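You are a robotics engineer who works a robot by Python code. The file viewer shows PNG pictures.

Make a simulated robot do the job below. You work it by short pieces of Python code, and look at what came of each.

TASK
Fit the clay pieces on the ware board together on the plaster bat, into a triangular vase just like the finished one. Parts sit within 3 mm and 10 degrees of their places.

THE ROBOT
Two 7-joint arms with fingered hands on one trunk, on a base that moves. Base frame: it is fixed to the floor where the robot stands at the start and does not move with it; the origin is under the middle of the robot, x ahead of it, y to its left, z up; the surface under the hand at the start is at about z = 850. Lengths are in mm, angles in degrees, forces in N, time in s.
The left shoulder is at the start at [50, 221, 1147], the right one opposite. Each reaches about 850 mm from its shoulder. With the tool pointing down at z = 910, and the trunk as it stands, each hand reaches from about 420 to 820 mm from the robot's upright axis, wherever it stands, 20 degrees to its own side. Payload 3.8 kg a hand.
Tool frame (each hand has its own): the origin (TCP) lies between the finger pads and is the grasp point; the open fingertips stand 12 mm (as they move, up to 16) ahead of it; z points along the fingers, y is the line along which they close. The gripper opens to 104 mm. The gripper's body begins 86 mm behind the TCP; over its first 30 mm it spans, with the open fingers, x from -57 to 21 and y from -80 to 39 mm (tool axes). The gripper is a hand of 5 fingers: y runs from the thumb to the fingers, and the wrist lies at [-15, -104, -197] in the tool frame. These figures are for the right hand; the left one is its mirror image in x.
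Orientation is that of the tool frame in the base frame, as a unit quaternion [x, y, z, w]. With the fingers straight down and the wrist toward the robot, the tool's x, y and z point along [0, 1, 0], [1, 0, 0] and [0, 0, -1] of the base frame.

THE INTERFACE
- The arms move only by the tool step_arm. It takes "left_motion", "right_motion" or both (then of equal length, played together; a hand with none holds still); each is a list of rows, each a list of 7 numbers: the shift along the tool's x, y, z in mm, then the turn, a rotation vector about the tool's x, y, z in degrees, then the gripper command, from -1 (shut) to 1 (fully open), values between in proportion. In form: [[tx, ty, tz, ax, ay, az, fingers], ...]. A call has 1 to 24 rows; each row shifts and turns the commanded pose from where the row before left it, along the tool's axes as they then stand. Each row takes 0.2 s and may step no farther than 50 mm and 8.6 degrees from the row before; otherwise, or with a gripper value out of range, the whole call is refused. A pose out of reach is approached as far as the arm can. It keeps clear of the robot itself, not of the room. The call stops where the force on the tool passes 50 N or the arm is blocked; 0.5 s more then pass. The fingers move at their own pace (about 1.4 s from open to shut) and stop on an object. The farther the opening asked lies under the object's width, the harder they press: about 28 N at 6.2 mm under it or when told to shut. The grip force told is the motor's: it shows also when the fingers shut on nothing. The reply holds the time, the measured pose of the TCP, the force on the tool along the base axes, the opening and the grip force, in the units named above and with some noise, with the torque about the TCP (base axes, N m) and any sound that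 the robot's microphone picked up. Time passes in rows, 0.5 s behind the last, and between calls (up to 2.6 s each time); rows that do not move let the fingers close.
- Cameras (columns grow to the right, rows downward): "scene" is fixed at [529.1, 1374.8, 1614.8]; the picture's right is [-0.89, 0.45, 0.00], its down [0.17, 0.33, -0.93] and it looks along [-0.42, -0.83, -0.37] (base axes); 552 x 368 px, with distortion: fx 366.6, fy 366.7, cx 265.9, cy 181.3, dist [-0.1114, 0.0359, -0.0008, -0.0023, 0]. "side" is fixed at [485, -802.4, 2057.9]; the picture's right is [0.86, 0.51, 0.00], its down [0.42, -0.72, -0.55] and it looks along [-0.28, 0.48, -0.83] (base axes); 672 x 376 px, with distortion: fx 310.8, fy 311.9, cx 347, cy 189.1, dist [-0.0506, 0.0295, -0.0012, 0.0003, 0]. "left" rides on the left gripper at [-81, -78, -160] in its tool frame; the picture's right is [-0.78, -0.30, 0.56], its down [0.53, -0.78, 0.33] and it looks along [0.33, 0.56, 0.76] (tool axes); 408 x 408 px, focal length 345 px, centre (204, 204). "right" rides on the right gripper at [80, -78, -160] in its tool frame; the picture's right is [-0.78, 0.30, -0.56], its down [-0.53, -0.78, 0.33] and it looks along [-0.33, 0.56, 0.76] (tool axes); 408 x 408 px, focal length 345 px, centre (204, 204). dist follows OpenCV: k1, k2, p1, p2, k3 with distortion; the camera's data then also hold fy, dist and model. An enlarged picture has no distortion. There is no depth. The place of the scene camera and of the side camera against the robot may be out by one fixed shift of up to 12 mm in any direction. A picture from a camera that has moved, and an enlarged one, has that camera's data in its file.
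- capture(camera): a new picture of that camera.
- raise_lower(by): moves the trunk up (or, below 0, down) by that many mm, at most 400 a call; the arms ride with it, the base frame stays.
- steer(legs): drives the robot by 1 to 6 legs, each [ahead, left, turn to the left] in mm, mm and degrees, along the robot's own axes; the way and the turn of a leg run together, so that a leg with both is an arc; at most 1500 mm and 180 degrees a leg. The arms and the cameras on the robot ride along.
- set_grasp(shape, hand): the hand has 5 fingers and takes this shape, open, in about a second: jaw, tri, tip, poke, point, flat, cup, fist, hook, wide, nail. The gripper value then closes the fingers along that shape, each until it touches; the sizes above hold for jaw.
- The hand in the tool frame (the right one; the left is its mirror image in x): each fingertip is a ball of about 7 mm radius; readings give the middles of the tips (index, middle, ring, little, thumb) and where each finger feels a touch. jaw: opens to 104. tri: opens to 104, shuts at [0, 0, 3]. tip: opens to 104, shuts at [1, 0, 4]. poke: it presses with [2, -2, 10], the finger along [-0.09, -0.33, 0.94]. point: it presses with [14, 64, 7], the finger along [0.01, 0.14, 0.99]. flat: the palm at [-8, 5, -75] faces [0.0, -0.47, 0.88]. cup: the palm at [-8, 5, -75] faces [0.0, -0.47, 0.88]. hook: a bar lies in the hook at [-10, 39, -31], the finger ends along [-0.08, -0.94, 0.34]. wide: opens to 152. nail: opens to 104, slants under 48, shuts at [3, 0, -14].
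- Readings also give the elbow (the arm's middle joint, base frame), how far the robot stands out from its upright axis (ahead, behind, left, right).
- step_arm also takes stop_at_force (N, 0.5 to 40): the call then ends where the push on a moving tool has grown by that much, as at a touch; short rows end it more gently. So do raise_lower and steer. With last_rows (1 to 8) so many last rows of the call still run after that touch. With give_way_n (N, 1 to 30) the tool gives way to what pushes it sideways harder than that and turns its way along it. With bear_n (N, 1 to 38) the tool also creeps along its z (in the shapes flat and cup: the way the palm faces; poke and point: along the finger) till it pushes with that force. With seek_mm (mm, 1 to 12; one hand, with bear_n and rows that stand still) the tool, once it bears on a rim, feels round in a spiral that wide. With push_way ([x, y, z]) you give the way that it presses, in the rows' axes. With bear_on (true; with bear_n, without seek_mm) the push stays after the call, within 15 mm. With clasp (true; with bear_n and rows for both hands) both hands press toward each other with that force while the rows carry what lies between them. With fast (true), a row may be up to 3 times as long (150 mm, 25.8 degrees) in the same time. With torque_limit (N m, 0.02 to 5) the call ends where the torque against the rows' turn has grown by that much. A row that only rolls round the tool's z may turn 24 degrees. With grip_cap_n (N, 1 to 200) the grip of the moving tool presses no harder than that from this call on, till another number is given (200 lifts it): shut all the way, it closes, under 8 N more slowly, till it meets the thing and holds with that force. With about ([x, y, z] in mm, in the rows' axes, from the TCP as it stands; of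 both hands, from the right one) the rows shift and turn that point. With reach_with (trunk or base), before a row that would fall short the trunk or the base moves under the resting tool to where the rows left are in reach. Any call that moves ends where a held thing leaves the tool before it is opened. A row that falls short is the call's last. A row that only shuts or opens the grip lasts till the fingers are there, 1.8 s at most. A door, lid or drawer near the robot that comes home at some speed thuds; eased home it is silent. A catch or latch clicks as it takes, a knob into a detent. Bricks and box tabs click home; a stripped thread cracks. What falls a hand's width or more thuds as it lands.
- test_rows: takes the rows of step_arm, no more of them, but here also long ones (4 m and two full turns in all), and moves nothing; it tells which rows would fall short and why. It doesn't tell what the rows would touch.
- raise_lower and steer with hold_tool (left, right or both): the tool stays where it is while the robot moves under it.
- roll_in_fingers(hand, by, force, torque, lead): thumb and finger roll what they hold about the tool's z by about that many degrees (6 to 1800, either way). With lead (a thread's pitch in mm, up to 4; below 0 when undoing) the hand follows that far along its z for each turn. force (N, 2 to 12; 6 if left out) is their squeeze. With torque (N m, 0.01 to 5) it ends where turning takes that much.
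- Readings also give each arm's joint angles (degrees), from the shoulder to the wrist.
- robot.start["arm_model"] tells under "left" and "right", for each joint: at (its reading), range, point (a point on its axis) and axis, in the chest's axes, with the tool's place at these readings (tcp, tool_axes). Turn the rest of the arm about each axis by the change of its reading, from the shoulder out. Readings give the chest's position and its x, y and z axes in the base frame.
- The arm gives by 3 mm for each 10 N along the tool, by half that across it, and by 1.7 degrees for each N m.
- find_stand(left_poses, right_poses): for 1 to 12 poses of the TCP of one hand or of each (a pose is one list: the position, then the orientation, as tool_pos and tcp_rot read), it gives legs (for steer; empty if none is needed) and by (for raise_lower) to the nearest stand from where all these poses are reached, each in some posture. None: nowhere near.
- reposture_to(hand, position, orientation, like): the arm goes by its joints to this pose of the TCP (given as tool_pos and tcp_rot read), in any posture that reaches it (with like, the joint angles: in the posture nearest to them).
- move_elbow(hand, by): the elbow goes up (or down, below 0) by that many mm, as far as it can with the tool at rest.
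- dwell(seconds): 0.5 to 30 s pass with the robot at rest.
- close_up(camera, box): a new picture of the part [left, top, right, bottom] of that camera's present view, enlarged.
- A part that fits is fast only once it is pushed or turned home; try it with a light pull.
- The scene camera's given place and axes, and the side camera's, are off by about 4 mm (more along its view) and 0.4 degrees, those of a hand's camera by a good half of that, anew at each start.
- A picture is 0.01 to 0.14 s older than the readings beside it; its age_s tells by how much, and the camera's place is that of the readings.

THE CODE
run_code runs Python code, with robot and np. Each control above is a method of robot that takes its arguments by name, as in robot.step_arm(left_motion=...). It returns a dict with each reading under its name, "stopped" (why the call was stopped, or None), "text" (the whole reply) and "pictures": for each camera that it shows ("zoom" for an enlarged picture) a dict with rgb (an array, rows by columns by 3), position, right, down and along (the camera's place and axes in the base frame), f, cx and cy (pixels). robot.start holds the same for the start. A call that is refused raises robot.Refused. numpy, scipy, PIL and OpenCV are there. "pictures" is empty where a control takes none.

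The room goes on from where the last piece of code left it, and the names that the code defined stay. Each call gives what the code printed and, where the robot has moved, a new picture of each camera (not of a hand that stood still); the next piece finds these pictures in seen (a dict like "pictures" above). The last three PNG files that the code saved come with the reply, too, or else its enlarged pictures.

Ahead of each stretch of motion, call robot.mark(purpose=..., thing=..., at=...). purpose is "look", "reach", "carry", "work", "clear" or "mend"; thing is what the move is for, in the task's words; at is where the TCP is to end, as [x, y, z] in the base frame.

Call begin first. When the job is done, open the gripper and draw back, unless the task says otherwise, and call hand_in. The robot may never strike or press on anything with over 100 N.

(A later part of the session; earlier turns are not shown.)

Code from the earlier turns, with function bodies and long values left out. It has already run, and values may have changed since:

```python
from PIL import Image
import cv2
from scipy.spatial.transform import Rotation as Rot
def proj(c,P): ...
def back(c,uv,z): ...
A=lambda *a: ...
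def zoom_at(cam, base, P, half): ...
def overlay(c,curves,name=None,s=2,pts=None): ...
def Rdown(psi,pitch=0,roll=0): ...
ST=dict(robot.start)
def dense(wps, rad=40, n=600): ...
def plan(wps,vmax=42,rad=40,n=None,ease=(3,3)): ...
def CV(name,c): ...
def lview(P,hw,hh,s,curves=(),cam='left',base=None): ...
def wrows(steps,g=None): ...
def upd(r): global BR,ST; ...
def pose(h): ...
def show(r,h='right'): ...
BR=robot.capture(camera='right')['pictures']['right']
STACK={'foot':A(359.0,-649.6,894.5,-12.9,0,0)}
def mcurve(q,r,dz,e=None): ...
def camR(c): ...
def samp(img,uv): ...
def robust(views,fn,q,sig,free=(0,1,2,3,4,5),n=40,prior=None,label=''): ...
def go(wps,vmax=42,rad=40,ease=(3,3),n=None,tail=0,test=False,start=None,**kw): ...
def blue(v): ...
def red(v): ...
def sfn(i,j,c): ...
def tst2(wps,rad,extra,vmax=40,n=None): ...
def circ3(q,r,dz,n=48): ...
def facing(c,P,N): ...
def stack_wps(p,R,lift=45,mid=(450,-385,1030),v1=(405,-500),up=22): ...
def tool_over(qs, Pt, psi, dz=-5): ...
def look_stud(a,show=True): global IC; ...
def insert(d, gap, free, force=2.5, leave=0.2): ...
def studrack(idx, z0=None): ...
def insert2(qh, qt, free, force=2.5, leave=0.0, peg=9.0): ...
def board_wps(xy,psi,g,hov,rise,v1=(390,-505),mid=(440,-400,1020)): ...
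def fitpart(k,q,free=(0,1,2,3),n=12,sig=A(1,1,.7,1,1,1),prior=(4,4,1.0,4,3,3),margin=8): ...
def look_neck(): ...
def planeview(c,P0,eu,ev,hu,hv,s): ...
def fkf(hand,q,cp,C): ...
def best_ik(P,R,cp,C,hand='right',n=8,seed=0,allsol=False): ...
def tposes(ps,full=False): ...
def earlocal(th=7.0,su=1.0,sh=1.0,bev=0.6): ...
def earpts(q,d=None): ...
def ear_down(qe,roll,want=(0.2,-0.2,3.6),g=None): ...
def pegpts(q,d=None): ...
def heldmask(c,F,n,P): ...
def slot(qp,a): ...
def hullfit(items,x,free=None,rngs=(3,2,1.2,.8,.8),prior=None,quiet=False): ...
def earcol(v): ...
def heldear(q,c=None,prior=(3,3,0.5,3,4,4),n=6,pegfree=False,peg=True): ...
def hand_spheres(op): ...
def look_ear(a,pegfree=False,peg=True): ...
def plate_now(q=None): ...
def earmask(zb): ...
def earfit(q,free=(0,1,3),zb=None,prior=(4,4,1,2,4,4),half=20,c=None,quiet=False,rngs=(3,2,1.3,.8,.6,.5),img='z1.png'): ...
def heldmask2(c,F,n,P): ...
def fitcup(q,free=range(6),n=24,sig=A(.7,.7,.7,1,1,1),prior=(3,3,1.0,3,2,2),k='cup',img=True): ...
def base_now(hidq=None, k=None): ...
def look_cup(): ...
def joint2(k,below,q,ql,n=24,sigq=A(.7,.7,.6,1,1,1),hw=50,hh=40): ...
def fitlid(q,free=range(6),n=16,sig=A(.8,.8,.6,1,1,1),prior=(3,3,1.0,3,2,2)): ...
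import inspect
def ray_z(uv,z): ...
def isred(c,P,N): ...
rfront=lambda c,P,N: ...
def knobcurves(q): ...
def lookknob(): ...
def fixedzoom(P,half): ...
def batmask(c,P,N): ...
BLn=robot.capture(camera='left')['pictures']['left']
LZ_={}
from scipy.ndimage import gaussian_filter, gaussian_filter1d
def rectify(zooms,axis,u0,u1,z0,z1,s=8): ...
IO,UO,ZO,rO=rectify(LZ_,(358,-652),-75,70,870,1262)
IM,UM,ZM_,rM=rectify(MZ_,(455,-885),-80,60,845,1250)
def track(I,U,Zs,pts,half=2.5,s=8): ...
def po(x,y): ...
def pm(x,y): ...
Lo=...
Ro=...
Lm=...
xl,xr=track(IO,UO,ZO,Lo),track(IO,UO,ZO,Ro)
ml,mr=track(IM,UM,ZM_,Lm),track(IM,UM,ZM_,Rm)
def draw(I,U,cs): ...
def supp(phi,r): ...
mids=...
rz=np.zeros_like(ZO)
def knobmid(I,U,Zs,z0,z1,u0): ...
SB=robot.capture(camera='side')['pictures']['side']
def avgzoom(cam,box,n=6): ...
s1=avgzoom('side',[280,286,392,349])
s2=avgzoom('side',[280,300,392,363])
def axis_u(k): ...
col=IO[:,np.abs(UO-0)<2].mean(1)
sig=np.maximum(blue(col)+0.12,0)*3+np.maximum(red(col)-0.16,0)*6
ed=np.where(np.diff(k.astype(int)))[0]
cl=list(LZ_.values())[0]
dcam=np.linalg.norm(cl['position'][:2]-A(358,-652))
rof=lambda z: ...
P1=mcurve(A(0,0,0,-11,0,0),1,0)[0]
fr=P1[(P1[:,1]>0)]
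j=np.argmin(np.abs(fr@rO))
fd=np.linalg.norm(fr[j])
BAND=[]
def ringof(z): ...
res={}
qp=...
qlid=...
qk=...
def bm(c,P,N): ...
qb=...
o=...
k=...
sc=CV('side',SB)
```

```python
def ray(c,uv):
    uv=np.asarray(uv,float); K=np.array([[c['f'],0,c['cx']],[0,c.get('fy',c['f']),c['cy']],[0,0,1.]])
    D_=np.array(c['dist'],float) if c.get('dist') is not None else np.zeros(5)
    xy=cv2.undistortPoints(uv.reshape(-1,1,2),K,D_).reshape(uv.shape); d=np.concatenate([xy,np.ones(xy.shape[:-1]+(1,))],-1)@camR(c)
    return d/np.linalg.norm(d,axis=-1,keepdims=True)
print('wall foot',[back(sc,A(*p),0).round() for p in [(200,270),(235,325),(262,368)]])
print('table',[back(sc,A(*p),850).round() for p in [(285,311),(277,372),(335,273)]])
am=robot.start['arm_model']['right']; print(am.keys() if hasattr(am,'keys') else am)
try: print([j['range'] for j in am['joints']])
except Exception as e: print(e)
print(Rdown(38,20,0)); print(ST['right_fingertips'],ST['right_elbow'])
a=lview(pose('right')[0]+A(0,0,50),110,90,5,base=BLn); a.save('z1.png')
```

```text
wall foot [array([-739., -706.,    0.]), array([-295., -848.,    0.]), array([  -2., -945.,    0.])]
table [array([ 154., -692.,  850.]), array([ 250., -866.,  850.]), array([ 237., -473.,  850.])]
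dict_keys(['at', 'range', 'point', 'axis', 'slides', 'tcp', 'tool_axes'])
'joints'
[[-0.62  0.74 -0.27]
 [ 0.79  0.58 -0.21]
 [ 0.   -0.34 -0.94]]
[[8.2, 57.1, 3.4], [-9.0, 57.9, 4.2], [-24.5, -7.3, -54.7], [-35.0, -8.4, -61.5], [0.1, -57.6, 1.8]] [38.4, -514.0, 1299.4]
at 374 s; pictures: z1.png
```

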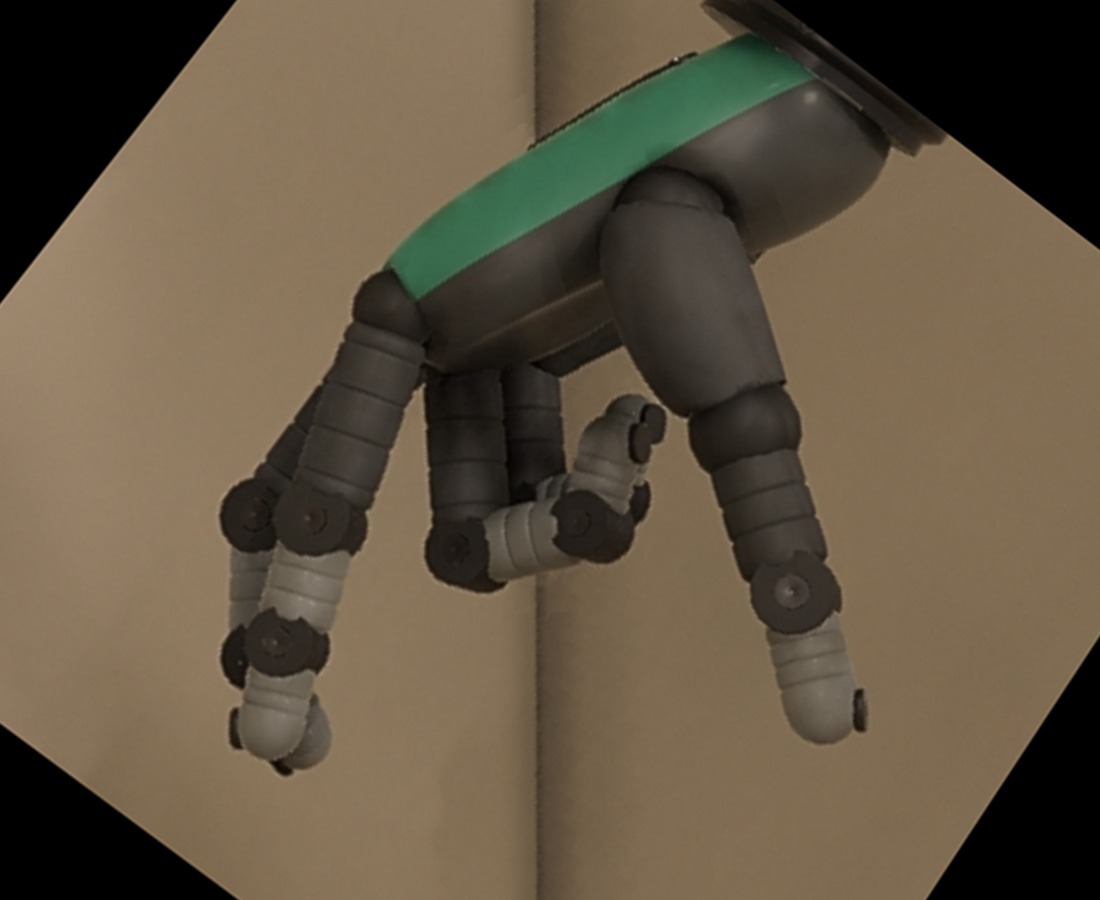

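```python
print(am['range'])
AXS=A(357.6,-652.2); ZPUSH=1083.0; AZ=217.0; dirn=A(np.cos(np.radians(36)),np.sin(np.radians(36)),0)
def vase_pts():
    P=[]
    for z in np.arange(885,1165,4.): P.append(mcurve(A(*AXS,z,-10.5,0,0),rof(min(z,1160)),0)[0])
    for z in np.arange(1165,1234,4.): P.append(mcurve(A(*AXS,z,-7,0,0),21 if z<1196 else 27,0)[0])
    for a in (-10.5,109.5,229.5):
        for z in np.arange(1165,1192,4.):
            for rr in (28,38,47): P.append([[AXS[0]+rr*np.cos(np.radians(a)),AXS[1]+rr*np.sin(np.radians(a)),z]])
    P.append(circ3(A(*AXS,1255,0,0,0),9,0)[0]); return np.vstack(P)
from scipy.spatial import cKDTree
VP=cKDTree(vase_pts())
Pc,Nc=mcurve(A(*AXS,ZPUSH,-10.3,0,0),rof(ZPUSH),0); az=np.degrees(np.arctan2(Pc[:,1]-AXS[1],Pc[:,0]-AXS[0]))%360; j=np.argmin(np.abs(az-AZ)); print(Pc[j],Nc[j],np.degrees(np.arctan2(Nc[j][1],Nc[j][0])))
TIP=A(8.2,57.3,3.4); ball=Pc[j]+7.3*Nc[j]+A(0,0,1)
def hand_gap(p,R,skip=()):
    S=np.vstack([hand_spheres(104),A(-10,62,-11,8),A(-10,61,-38,9)]); S[0]=[*TIP,7.3]; S[1]=[7,56,-11,8]; S[3]=[-9,58,4.2,7.3]; S[4]=[-10,60,-11,8]
    return VP.query(p+S[:,:3]@R.T)[0]-S[:,3]
for psi_,pit in [(0,-15),(10,-15),(10,-25),(20,-20),(30,-20)]:
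    R=Rdown(psi_,pit); p=ball-R@TIP; pre=p-dirn*10
    wps=[(A(265,-520,1235),Rdown(-2,pit*0.3),1.0),(pre-A(28,4,-25),Rdown(psi_,pit),1.0),(pre,R,1.0)]; rad=[70,25]
    m,t,rr=tst2(wps,rad,[(p+dirn*4,R)],vmax=36)
    Y,R0=dense([(*pose('right'),1.0)]+wps,rad,120); Rs=(R0*Rot.from_rotvec(Y[:,3:6])).as_matrix(); g=np.array([hand_gap(y[:3],r_).min() for y,r_ in zip(Y,Rs)])
    print(psi_,pit,p.round(),m,t,'gap at touch',np.sort(hand_gap(p,R))[:4].round(1),'path min (to 30 mm before end)',g[np.linalg.norm(Y[:,:3]-pre,axis=1)>30].min().round(),'wrist',(p+R@A(-15,-104,-197)).round())
```

```text
[[-66.0, 170.0], [-23.0, 147.0], [-147.0, 147.0], [2.0, 144.0], [-164.0, 164.0], [-115.0, 115.0], [-172.0, 172.0]]
[ 311.64 -686.96 1083.  ] [-0.95 -0.32  0.  ] -161.3
0 -15 [ 249. -697. 1072.] 15 every row is in reach gap at touch [0.3 6.3 7.  9.5] path min (to 30 mm before end) 15.0 wrist [  97. -712. 1236.]
10 -15 [ 251. -707. 1072.] 15 every row is in reach gap at touch [0.3 4.6 6.4 6.8] path min (to 30 mm before end) 12.0 wrist [ 104. -748. 1236.]
10 -25 [ 254. -707. 1063.] 15 every row is in reach gap at touch [0.3 4.6 8.4 9.1] path min (to 30 mm before end) 12.0 wrist [  81. -752. 1197.]
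20 -20 [ 256. -716. 1068.] 15 every row is in reach gap at touch [0.3 1.9 5.3 6.8] path min (to 30 mm before end) 8.0 wrist [ 106. -786. 1217.]
30 -20 [ 261. -724. 1068.] 16 every row is in reach gap at touch [-0.8  0.3  2.5  4.1] path min (to 30 mm before end) 3.0 wrist [ 126. -819. 1217.]
at 374 s; pictures: scene, side
```

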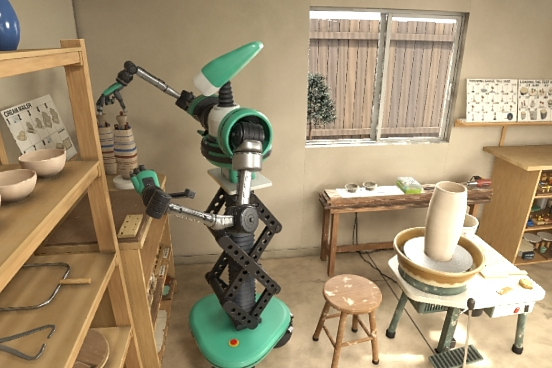

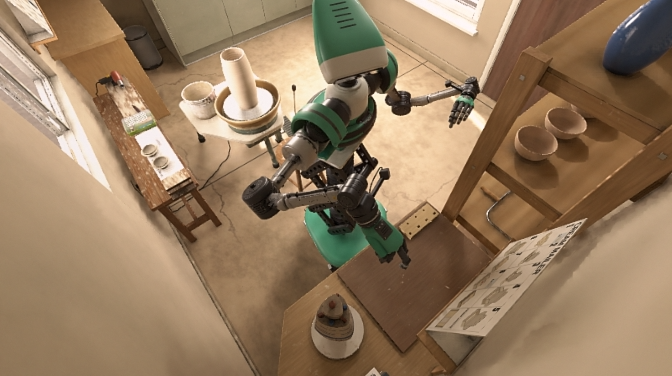

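```python
j=np.argmin(np.abs(az-221.5)); print(Pc[j],np.degrees(np.arctan2(Nc[j][1],Nc[j][0])))
CP,CN=Pc[j].copy(),Nc[j].copy(); ball=CP+7.3*CN+A(0,0,1)
RP=Rdown(4,-20); p=ball-RP@TIP; pre=p-dirn*12
wps=[(A(215,-510,1240),Rdown(-3,-7),1.0),(A(pre[0]-42,pre[1]-4,pre[2]+18),RP,1.0),(pre,RP,1.0)]; rad=[80,28]
m,t,rr=tst2(wps,rad,[(p+dirn*4,RP)],vmax=36)
Y,R0=dense([(*pose('right'),1.0)]+wps,rad,120); Rs=(R0*Rot.from_rotvec(Y[:,3:6])).as_matrix(); G=np.array([hand_gap(y[:3],r_) for y,r_ in zip(Y,Rs)])
print(p.round(1),m,t,'gap at touch',np.sort(hand_gap(p,RP))[:4].round(1))
for i in range(0,len(Y),max(1,len(Y)//16)): print(Y[i,:3].round(),G[i].min().round(),G[i].argmin())
print(rr['text'][:600])
```

```text
[ 313.72 -692.15 1083.  ] -154.8
[ 252.8 -707.3 1067.6] 17 every row is in reach gap at touch [ 0.3  7.4  8.8 12.2]
[ 410. -469. 1290.] 155.0 8
[ 382. -475. 1283.] 134.0 8
[ 353. -481. 1276.] 115.0 8
[ 325. -487. 1268.] 99.0 8
[ 296. -493. 1261.] 89.0 8
[ 269. -500. 1253.] 83.0 8
[ 247. -511. 1243.] 79.0 8
[ 231. -524. 1231.] 76.0 8
[ 219. -542. 1217.] 72.0 8
[ 212. -563. 1201.] 68.0 6
[ 210. -586. 1184.] 57.0 6
[ 208. -610. 1166.] 46.0 6
[ 207. -634. 1148.] 42.0 6
[ 205. -659. 1130.] 46.0 3
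[ 203. -683. 1112.] 47.0 0
[ 203. -705. 1094.] 49.0 0
[ 217. -716. 1080.] 38.0 0
[ 243. -714. 1068.] 12.0 0
every row is in reach
right fingertips at the last pose, as now bent (base frame): [[311.0, -693.0, 1084.0], [314.0, -710.0, 1083.0], [234.0, -733.0, 1117.0], [232.0, -744.0, 1123.0], [204.0, -710.0, 1046.0]]
at 374 s; pictures: scene, side
```

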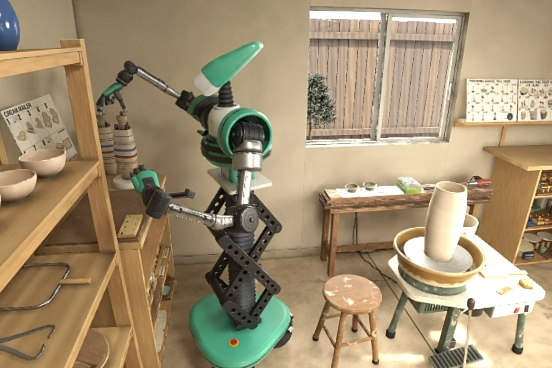

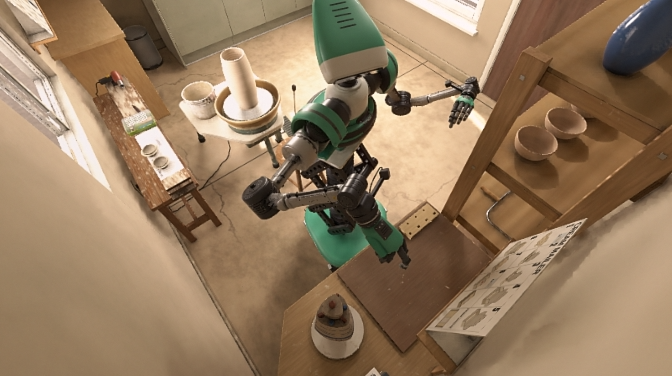

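```python
robot.mark(purpose='mend',thing='vase',at=(p+dirn*2.2).round(1).tolist())
r=go(wps,vmax=36,rad=rad,ease=(3,4),tail=1)
pt,Rt=pose('right'); tips=pt+np.array(ST['right_fingertips'])@Rt.T; print(tips[:2].round(1), hand_gap(pt,Rt)[[0,3]].round(1))
t=np.linspace(0,2*np.pi,40,endpoint=False)
def ballc(c,P,r=7):
    a=P-c['position']; a/=np.linalg.norm(a); u=np.cross(a,[0,0,1.]); u/=np.linalg.norm(u); v=np.cross(a,u); return P+r*(np.cos(t)[:,None]*u+np.sin(t)[:,None]*v)
BLn=robot.capture(camera='left')['pictures']['left']
band=[mcurve(A(*AXS,z,-10.3,0,0),r_,0)[0] for z,r_ in BAND[2:6]]
lview(A(305,-690,1090),45,40,12,[ballc(BLn,tips[0]),ballc(BLn,tips[1])]+band[2:],base=BLn).save('z1.png')
cr=CV('right',zoom_at('right',BR,np.vstack([tips[0],CP]),30)); overlay(cr,[ballc(cr,tips[0]),ballc(cr,tips[1])]+band[2:],'z2.png',s=2)
s1=avgzoom('side',[270,290,382,353],3); overlay(s1,[ballc(s1,tips[0]),ballc(s1,tips[1])]+band[2:],s=4).crop((400,400,1600,1400)).save('z3.png')
```

```text
t 377.9 stop None tcp [ 245.6 -713.9 1066.8] read [245.6, -714.2, 1066.6] ypr [  4.3  -19.88   0.01] F [0.6, 0.0, -0.3] w 102.9 gf 0.1
  tips [[8.5, 54.5, 5.1], [-9.3, 59.1, 4.6], [-24.5, -7.3, -54.7], [-35.0, -8.4, -61.5], [0.2, -59.2, 1.7]] q [116.2, 125.7, -104.2, 75.2, 124.7, -61.4, -65.8]
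[[ 297.8 -701.4 1080.6]
 [ 303.3 -718.9 1082.6]] [ 9.1 18. ]
at 378 s; pictures: scene, right, side, z1.png, z2.png, z3.png
```

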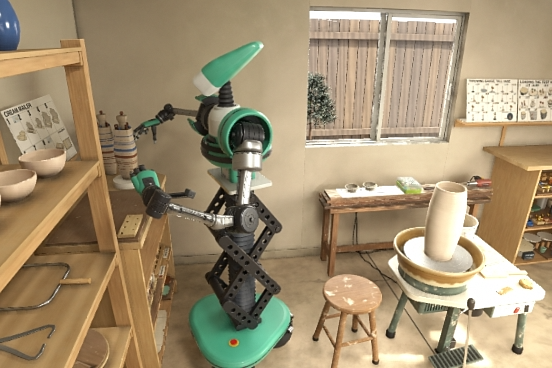

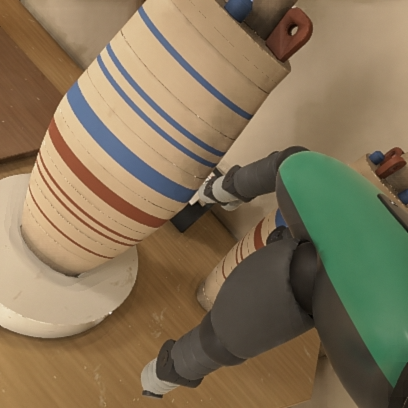

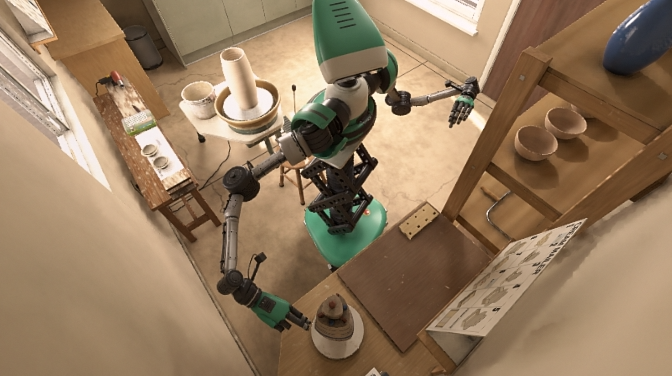

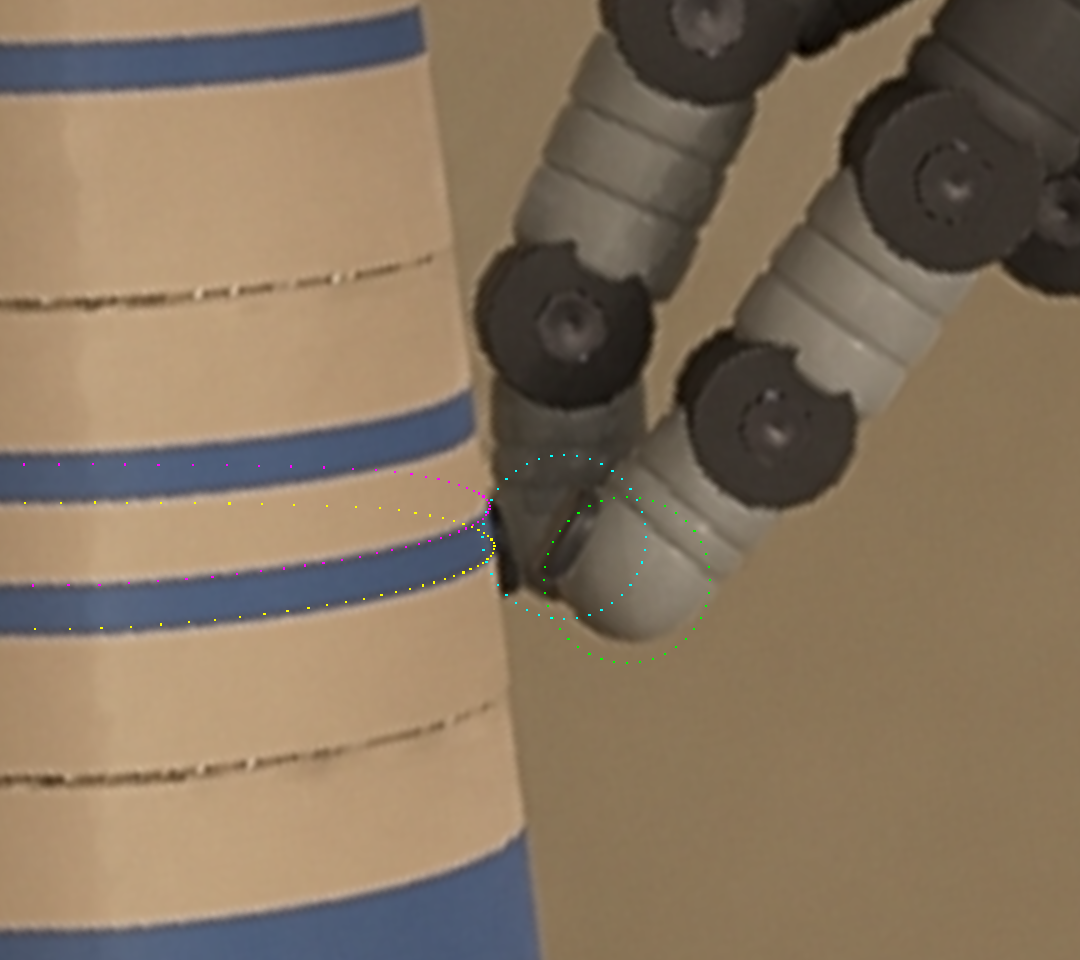

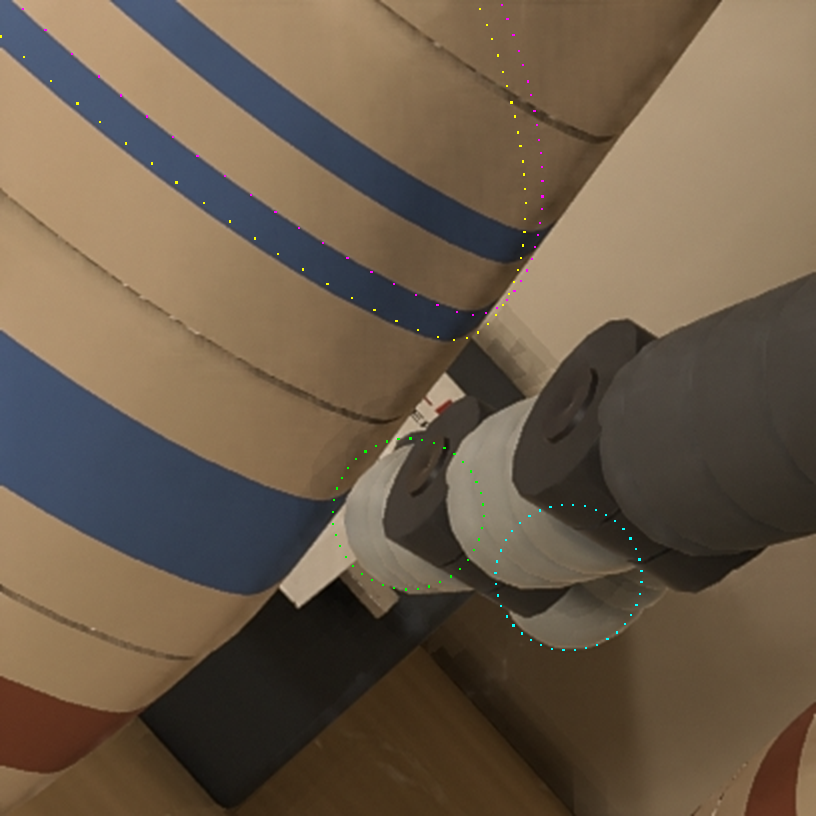

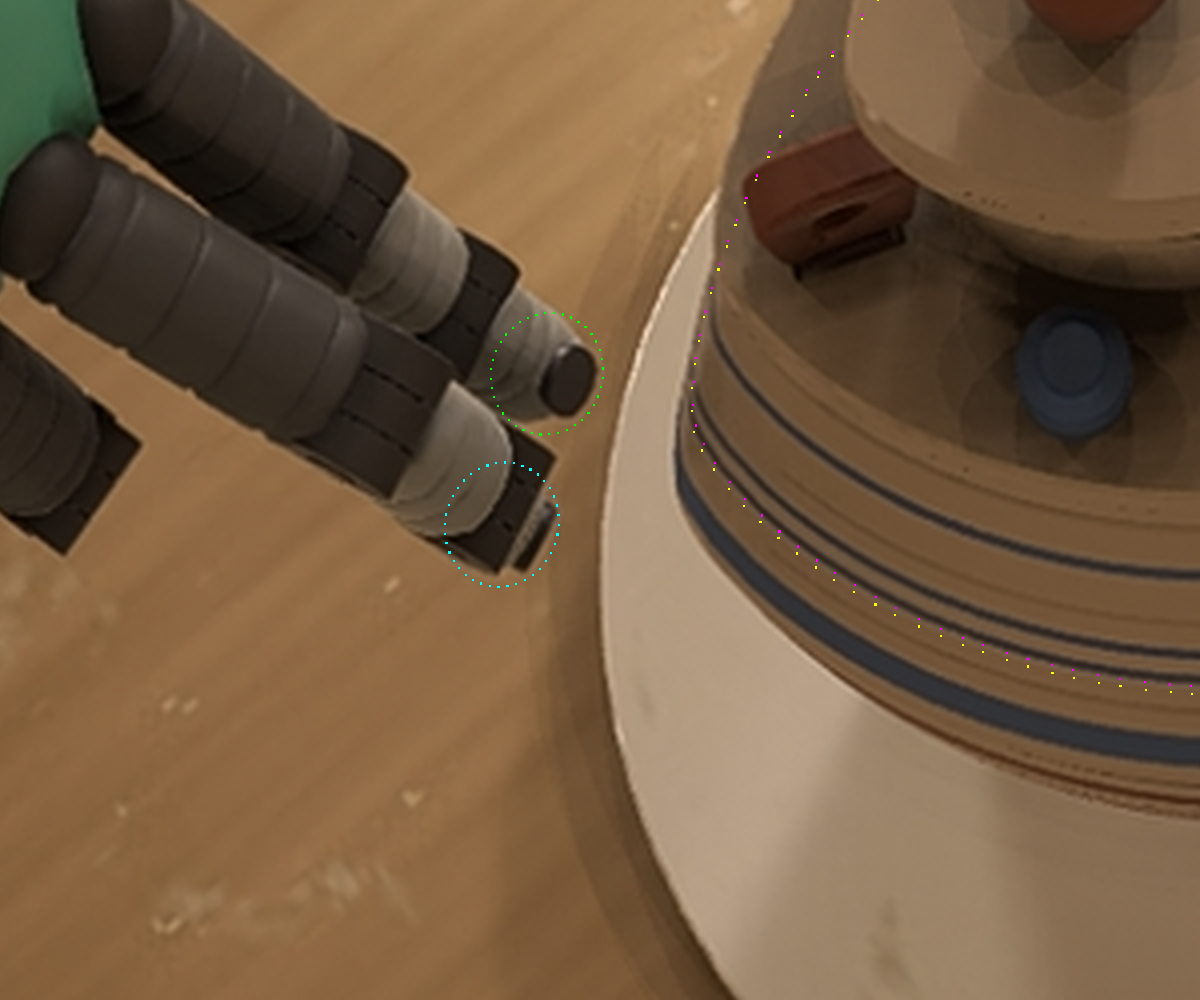

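```python
d37=A(np.cos(np.radians(37)),np.sin(np.radians(37)),0)
P_before=pose('right')[0].copy()
r=upd(robot.step_arm(right_motion=wrows([d37*s for s in (2.5,3.5,2.8,1.8,1.2,0.8,0.4,0)],1.0),stop_at_force=5)); show(r)
print('moved',pose('right')[0]-P_before)
def survey(show=True):
    global s1
    s1=avgzoom('side',[280,286,392,349],4); out={}; cv=[]
    for k in ('r5','r6','r7'):
        B_=[b for b in BAND if ringof(b[0])==k]
        fn=lambda q:[mcurve(np.r_[q[:2],z,q[3],0,0],r+q[2],0) for z,r in B_]
        out[k]=robust([(s1,[(i,0,lambda c,P,N: facing(c,P,N)>0.06) for i in range(len(B_))],0.15)],fn,A(358.2,-650.8,0,-10.2),A(1,1,.05,.7),free=range(4),n=20,prior=(4,4,0.05,2),label=k); cv+=[c[0] for c in fn(out[k])]
    out['plate']=robust([(s1,[(0,0,lambda c,P,N:facing(c,P,N)<0.02)],0.15)],lambda q:[mcurve(q,45.5,-0.3)],A(358,-651,1164.7,-10.4,0,0),A(1,1,0,1,0,0),free=(0,1,3),n=20,prior=(4,4,1,3,1,1),label='plate')
    out['lid']=robust([(s1,[(0,0,lambda c,P,N:facing(c,P,N)<0.0),(1,0,lambda c,P,N:facing(c,P,N)>0.05)],0.15)],lambda q:[mcurve(q,26.8,-0.3),mcurve(q,26.8,-17.3)],A(357.5,-651,1233.3,-7,0,0),A(1,1,0,1,0,0),free=(0,1,3),n=20,prior=(4,4,1,3,1,1),label='lid')
    out['knob']=robust([(s1,[(0,0,None),(1,0,lambda c,P,N:facing(c,P,N)<0),(2,0,lambda c,P,N:facing(c,P,N)>0)],0.15)],knobcurves,A(356.5,-651.5,1233.3,0,0,0),A(1,1,0,0,0,0),free=(0,1),n=16,prior=(4,4,1,3,1,1),label='knob')
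    for k,v in out.items(): print(k,(v[:2]-qb[:2]).round(2),round(v[3],1))
    overlay(s1,cv+[mcurve(out['plate'],45.5,-0.3)[0],mcurve(out['lid'],26.8,-0.3)[0],knobcurves(out['knob'])[1][0]],s=4).crop((450,100,1930,1400)).save('z3.png'); return out
o=survey()
BLn=robot.capture(camera='left')['pictures']['left']
lview(A(352,-652,1075),75,55,9,base=BLn).save('z1.png')
```

```text
t 380.2 stop None tcp [ 253.9 -707.8 1067.5] read [253.7, -707.3, 1068.0] ypr [  4.1  -19.88   0.03] F [-1.9, -0.3, 0.2] w 101.1 gf 0.1
  tips [[8.5, 57.8, 2.7], [-9.3, 59.1, 4.6], [-24.5, -7.3, -54.7], [-37.1, -7.4, -62.1], [0.2, -59.2, 1.7]] q [116.0, 125.7, -104.6, 77.2, 124.3, -59.7, -64.3]
  > right_touch: [[13.3, 63.7, 8.1], -, -, -, -]
moved [8.26 6.11 0.67]
r5 [ 359.21 -650.5     0.    -10.07] +- [0.22 0.1  0.05 0.35] score 69 [(36, 36), (36, 36)] found 30 x
r6 [ 359.3  -650.29    0.    -10.01] +- [0.16 0.08 0.05 0.28] score 115 [(38, 38), (37, 37), (37, 37), (37, 35)] found 28 x
r7 [ 359.42 -650.22    0.     -9.89] +- [0.18 0.09 0.05 0.37] score 65 [(39, 39), (39, 39)] found 30 x
plate [ 359.35 -650.28 1164.7   -10.39    0.      0.  ] +- [0.08 0.09 0.31] score 48 [(75, 60)] found 29 x
lid [ 359.18 -650.35 1233.3    -6.54    0.      0.  ] +- [0.08 0.06 0.47] score 58 [(71, 48), (43, 24)] found 30 x
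knob [ 358.39 -650.87 1233.3     0.      0.      0.  ] +- [0.06 0.06] score 73 [(42, 42), (24, 20), (24, 19)] found 23 x
r5 [ 0.13 -0.48] -10.1
r6 [ 0.22 -0.27] -10.0
r7 [ 0.34 -0.2 ] -9.9
plate [ 0.27 -0.26] -10.4
lid [ 0.1  -0.34] -6.5
knob [-0.69 -0.85] 0.0
at 381 s; pictures: scene, right, side, z3.png, z1.png
```

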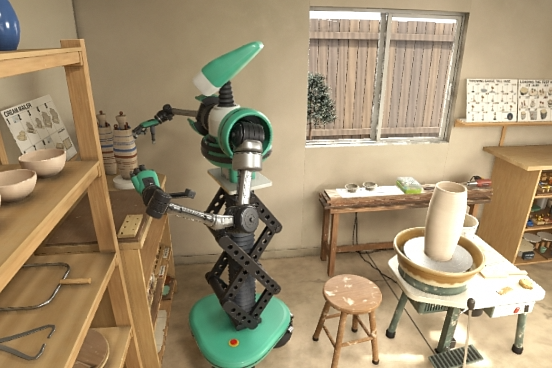

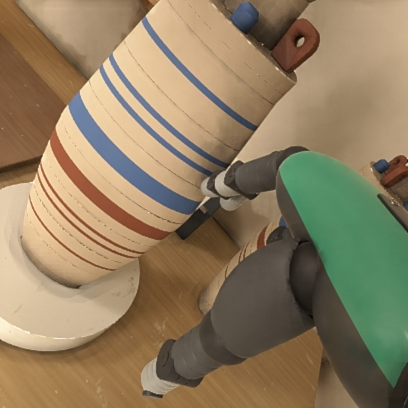

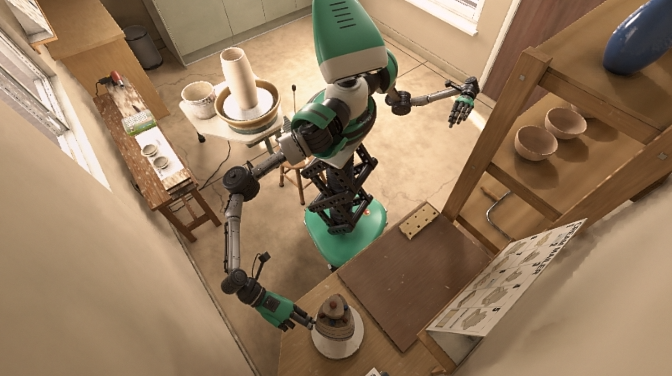

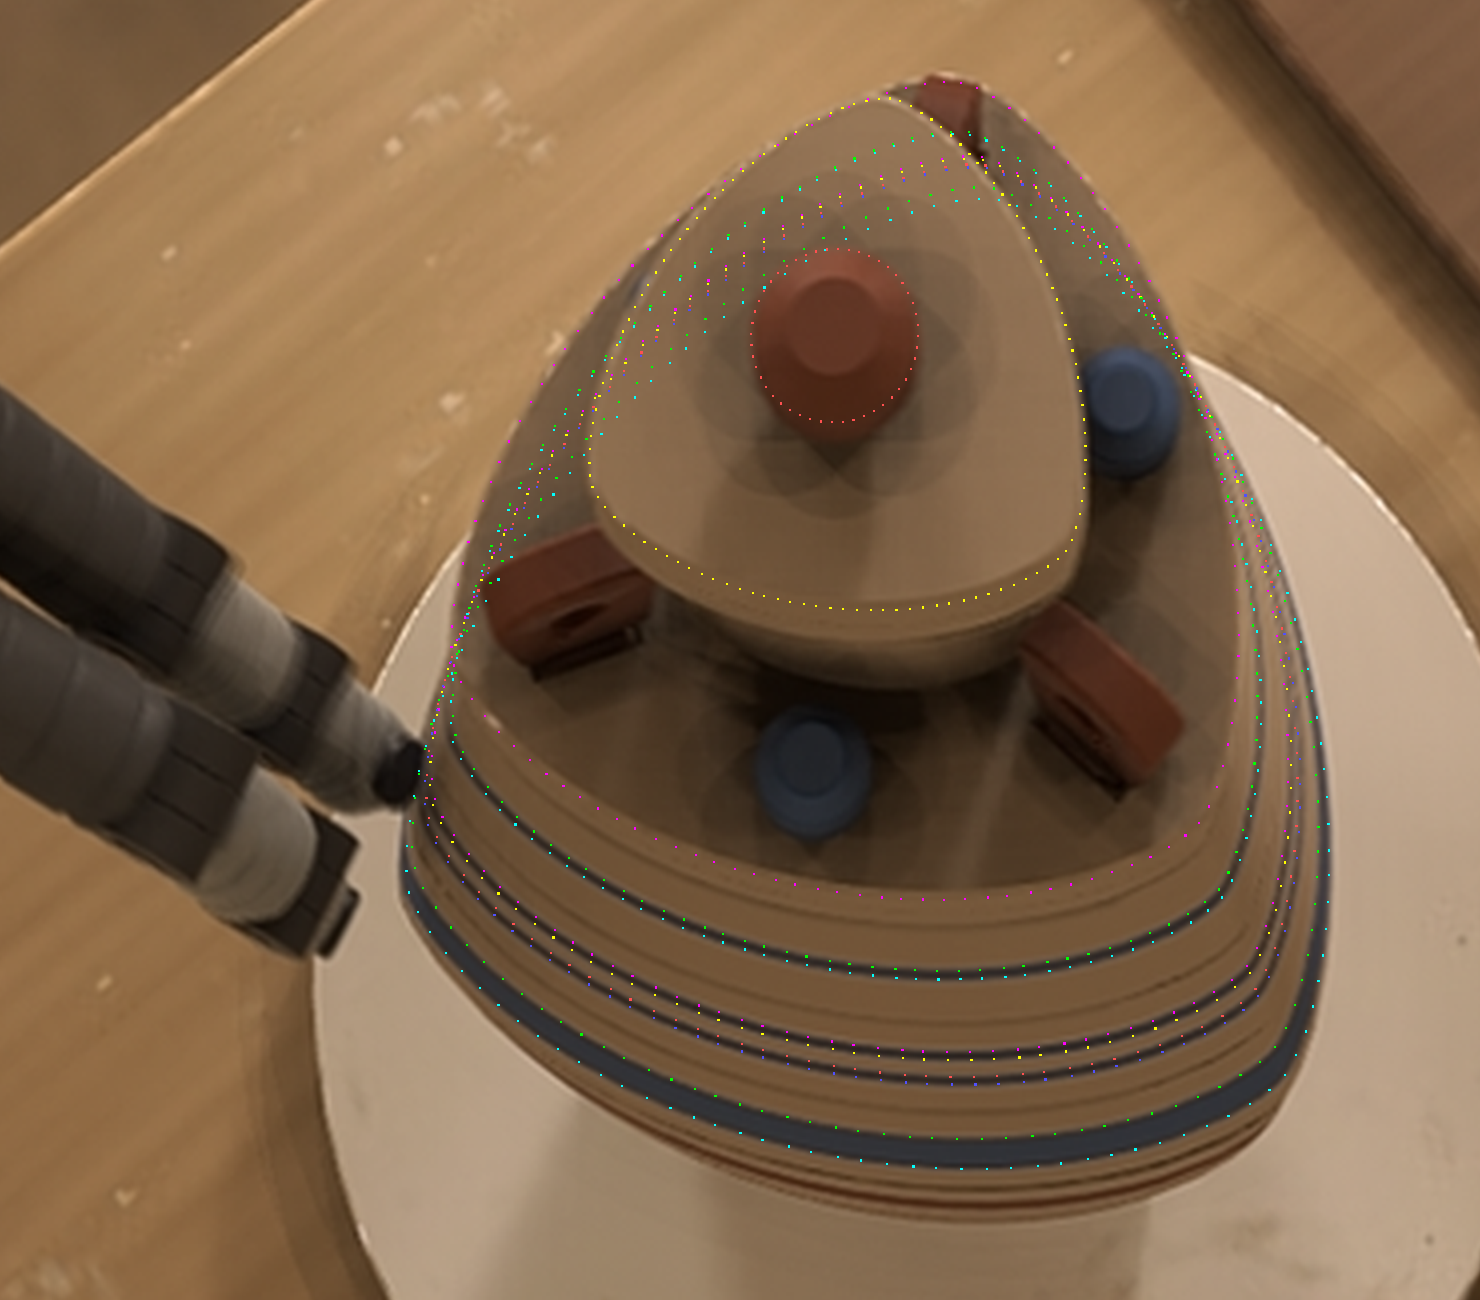

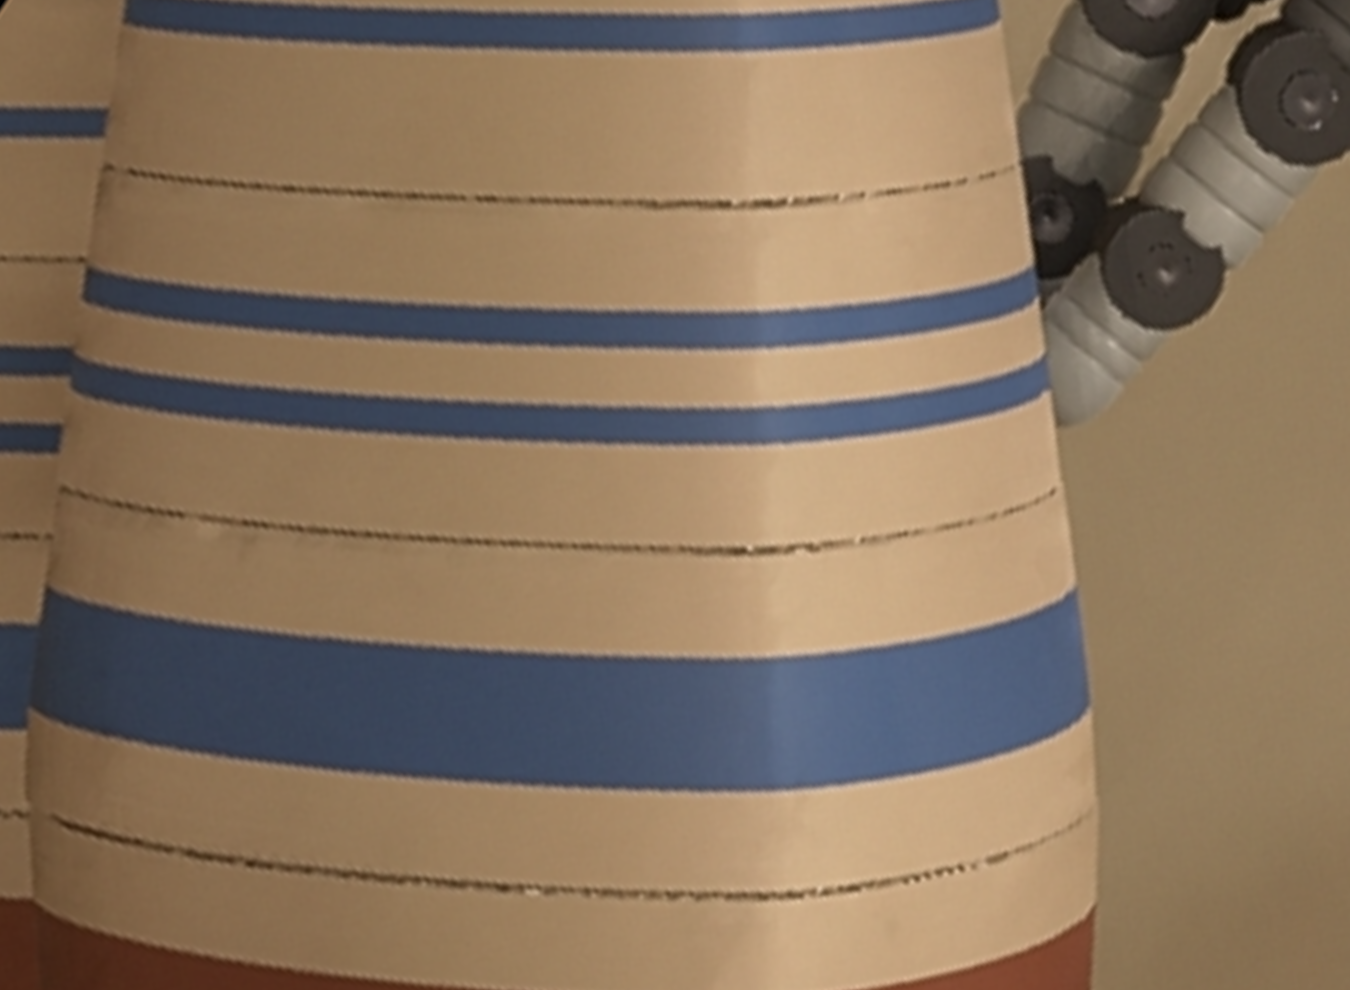

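```python
U0={k:axis_u(k) for k in mids}
def axis_profile(tag='z1.png'):
    global BLn,IO,UO,ZO,xl,xr,LZ_
    BLn=robot.capture(camera='left')['pictures']['left']; LZ_={}
    for i,zc in enumerate((890,915,945,975,1005,1035,1065,1095,1125,1155,1185,1215,1240)): LZ_[zc]=CV('left',zoom_at('left',BLn,A(358+(i%3-1)*12,-652,zc),66))
    MZ={zc:CV('left',zoom_at('left',BLn,A(480,-885,zc),66)) for zc in (880,930,980,1030,1080,1130,1180,1220)}
    IO,UO,ZO,_=rectify(LZ_,(358,-652),-75,70,870,1262); IM2,_,_,_=rectify(MZ,(455,-885),-80,60,845,1250)
    xl,xr=track(IO,UO,ZO,Lo,half=5),track(IO,UO,ZO,Ro,half=5); m2=track(IM2,UM,ZM_,Lm,half=5)
    # the model stands still: its change gives the camera's change
    ok=((ZM_>875)&(ZM_<1135))|((ZM_>1172)&(ZM_<1205)); f=np.polyfit(ZM_[ok],(m2-ml)[ok],1); print('camera change',np.polyval(f,[888,1240]).round(2))
    out={}
    for k,(z0,z1) in mids.items():
        m=(ZO>z0)&(ZO<z1); lo,hi=supp(STACK[k][3],rO); rr=(xr-xl)[m]/(hi-lo); zc=(z0+z1)/2
        out[k]=np.median(xl[m]-lo*rr)+0.9*(zc-888)/350-np.polyval(f,zc)*0.83
        print(k,'r',np.median(rr).round(2),'u',round(out[k]-U0['foot'],2),'change',round(out[k]-U0[k],2))
    a=draw(IO,UO,[xl,xr]); a.resize((a.width//2,a.height//2),Image.LANCZOS).save(tag); return out
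U1=axis_profile()
lview(A(358,-652,915),70,45,10,base=BLn).save('z2.png')
r=None
print(ST['right_force'],ST.get('right_mean force'))
```

```text
camera change [-0.21 -0.33]
foot r 37.74 u -0.12 change -0.12
r1 r 43.95 u 0.53 change -0.22
r2 r 50.37 u 0.63 change -0.35
r3 r 55.52 u 0.47 change -0.58
r4 r 58.84 u 0.32 change -0.89
r5 r 58.6 u -0.09 change -1.51
r6 r 53.85 u -0.08 change -2.09
r7 r 48.54 u -0.11 change -2.27
plate r 45.66 u -0.38 change -2.3
neck r 19.01 u -0.5 change -2.3
cup r 22.7 u -0.48 change -2.49
lid r 26.81 u 0.1 change -2.52
[-1.9, -0.3, 0.2] None
at 381 s; pictures: z1.png, z2.png
```

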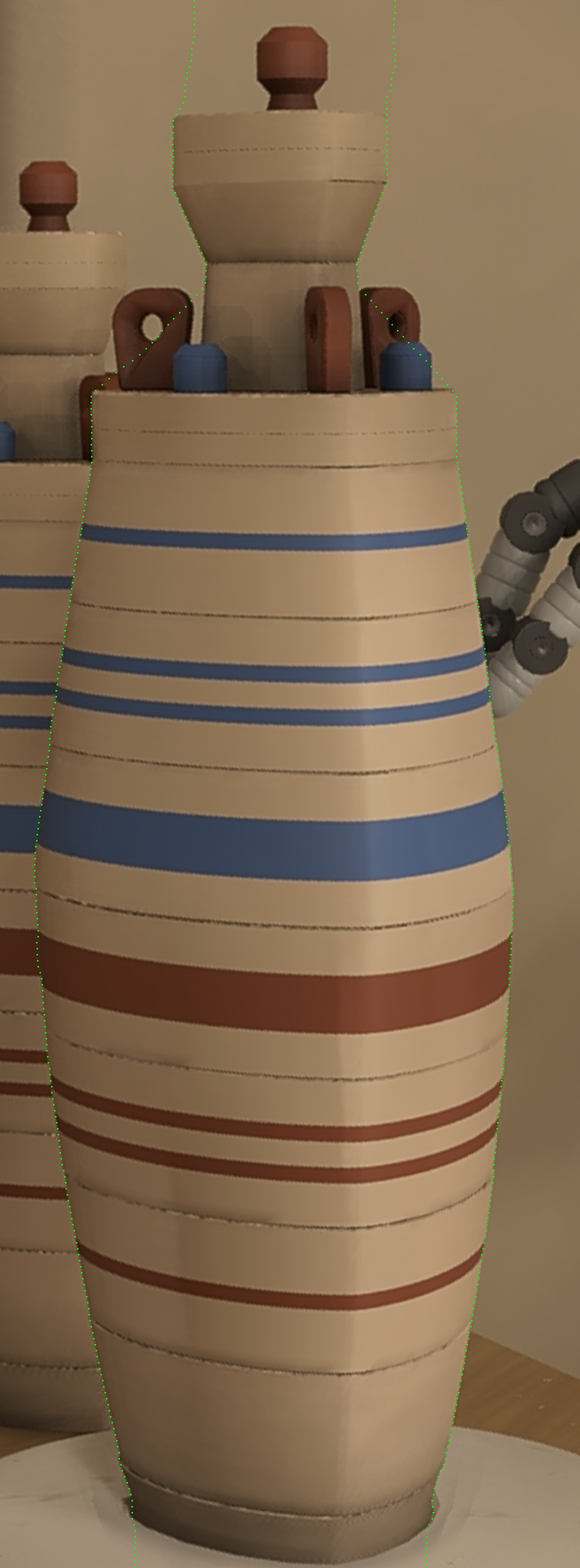

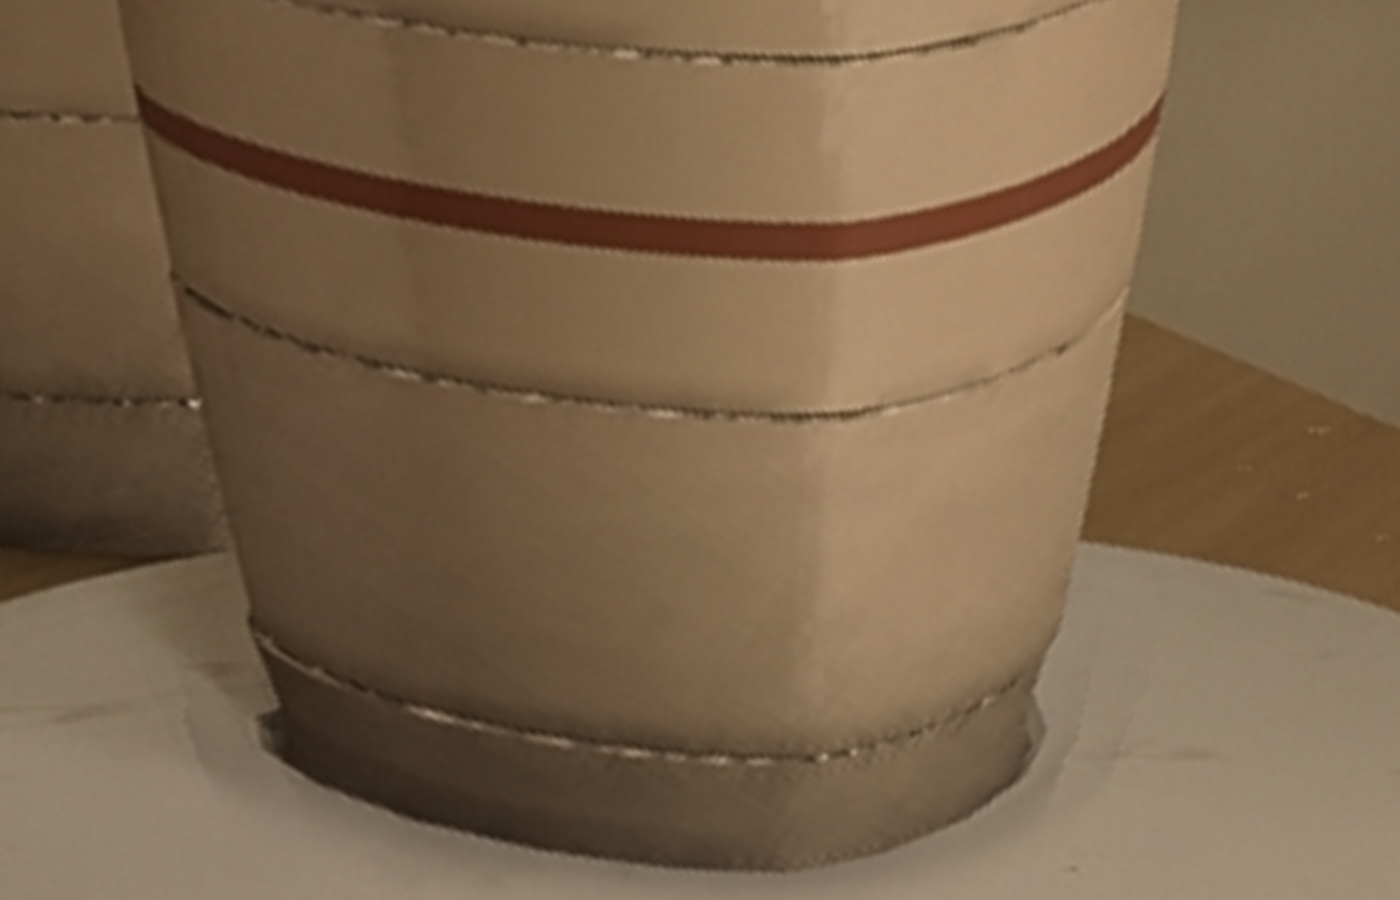

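```python
d2=A(np.cos(np.radians(62)),np.sin(np.radians(62)),0)
P_before=pose('right')[0].copy()
r=upd(robot.step_arm(right_motion=wrows([d2*s for s in (0.4,0.4,0.2,0)],1.0),stop_at_force=4)); show(r)
print('moved',pose('right')[0]-P_before)
o=survey(); U2=axis_profile()
```

```text
t 381.8 stop None tcp [ 252.9 -708.1 1066.7] read [254.4, -706.7, 1068.0] ypr [  4.08 -19.96  -0.01] F [-2.3, -1.7, 1.1] w 101.3 gf 0.0
  tips [[7.7, 58.7, 3.0], [-9.3, 59.1, 4.6], [-24.5, -7.3, -54.7], [-35.4, -8.0, -61.9], [0.2, -59.2, 1.7]] q [116.0, 125.9, -104.7, 77.4, 124.3, -59.5, -64.3]
  > right_touch: [[13.0, 64.4, 6.4], -, -, -, -]
moved [-0.95 -0.36 -0.75]
r5 [ 359.32 -650.37    0.    -10.04] +- [0.21 0.1  0.05 0.35] score 68 [(36, 36), (36, 36)] found 30 x
r6 [ 359.46 -650.12    0.     -9.88] +- [0.19 0.09 0.05 0.33] score 116 [(37, 37), (37, 37), (37, 37), (37, 37)] found 29 x
r7 [ 359.56 -650.04    0.     -9.78] +- [0.17 0.09 0.05 0.35] score 66 [(39, 39), (39, 39)] found 30 x
plate [ 359.38 -650.07 1164.7   -10.22    0.      0.  ] +- [0.07 0.09 0.3 ] score 49 [(75, 64)] found 29 x
lid [ 359.19 -650.23 1233.3    -6.66    0.      0.  ] +- [0.07 0.06 0.45] score 62 [(71, 53), (43, 23)] found 30 x
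knob [ 358.44 -650.76 1233.3     0.      0.      0.  ] +- [0.06 0.06] score 81 [(44, 44), (24, 22), (24, 21)] found 22 x
r5 [ 0.24 -0.35] -10.0
r6 [ 0.38 -0.1 ] -9.9
r7 [ 0.48 -0.02] -9.8
plate [ 0.3  -0.05] -10.2
lid [ 0.11 -0.21] -6.7
knob [-0.64 -0.74] 0.0
camera change [0.59 1.65]
foot r 38.12 u 0.28 change 0.28
r1 r 44.36 u 0.92 change 0.17
r2 r 50.78 u 0.98 change -0.01
r3 r 55.8 u 0.73 change -0.32
r4 r 58.78 u 0.55 change -0.66
r5 r 58.57 u 0.04 change -1.38
r6 r 53.81 u 0.02 change -1.99
r7 r 48.48 u -0.13 change -2.29
plate r 45.69 u -0.41 change -2.33
neck r 19.01 u -0.58 change -2.37
cup r 23.17 u -0.56 change -2.57
lid r 26.82 u -0.05 change -2.67
at 382 s; pictures: scene, side, z3.png, z1.png
```

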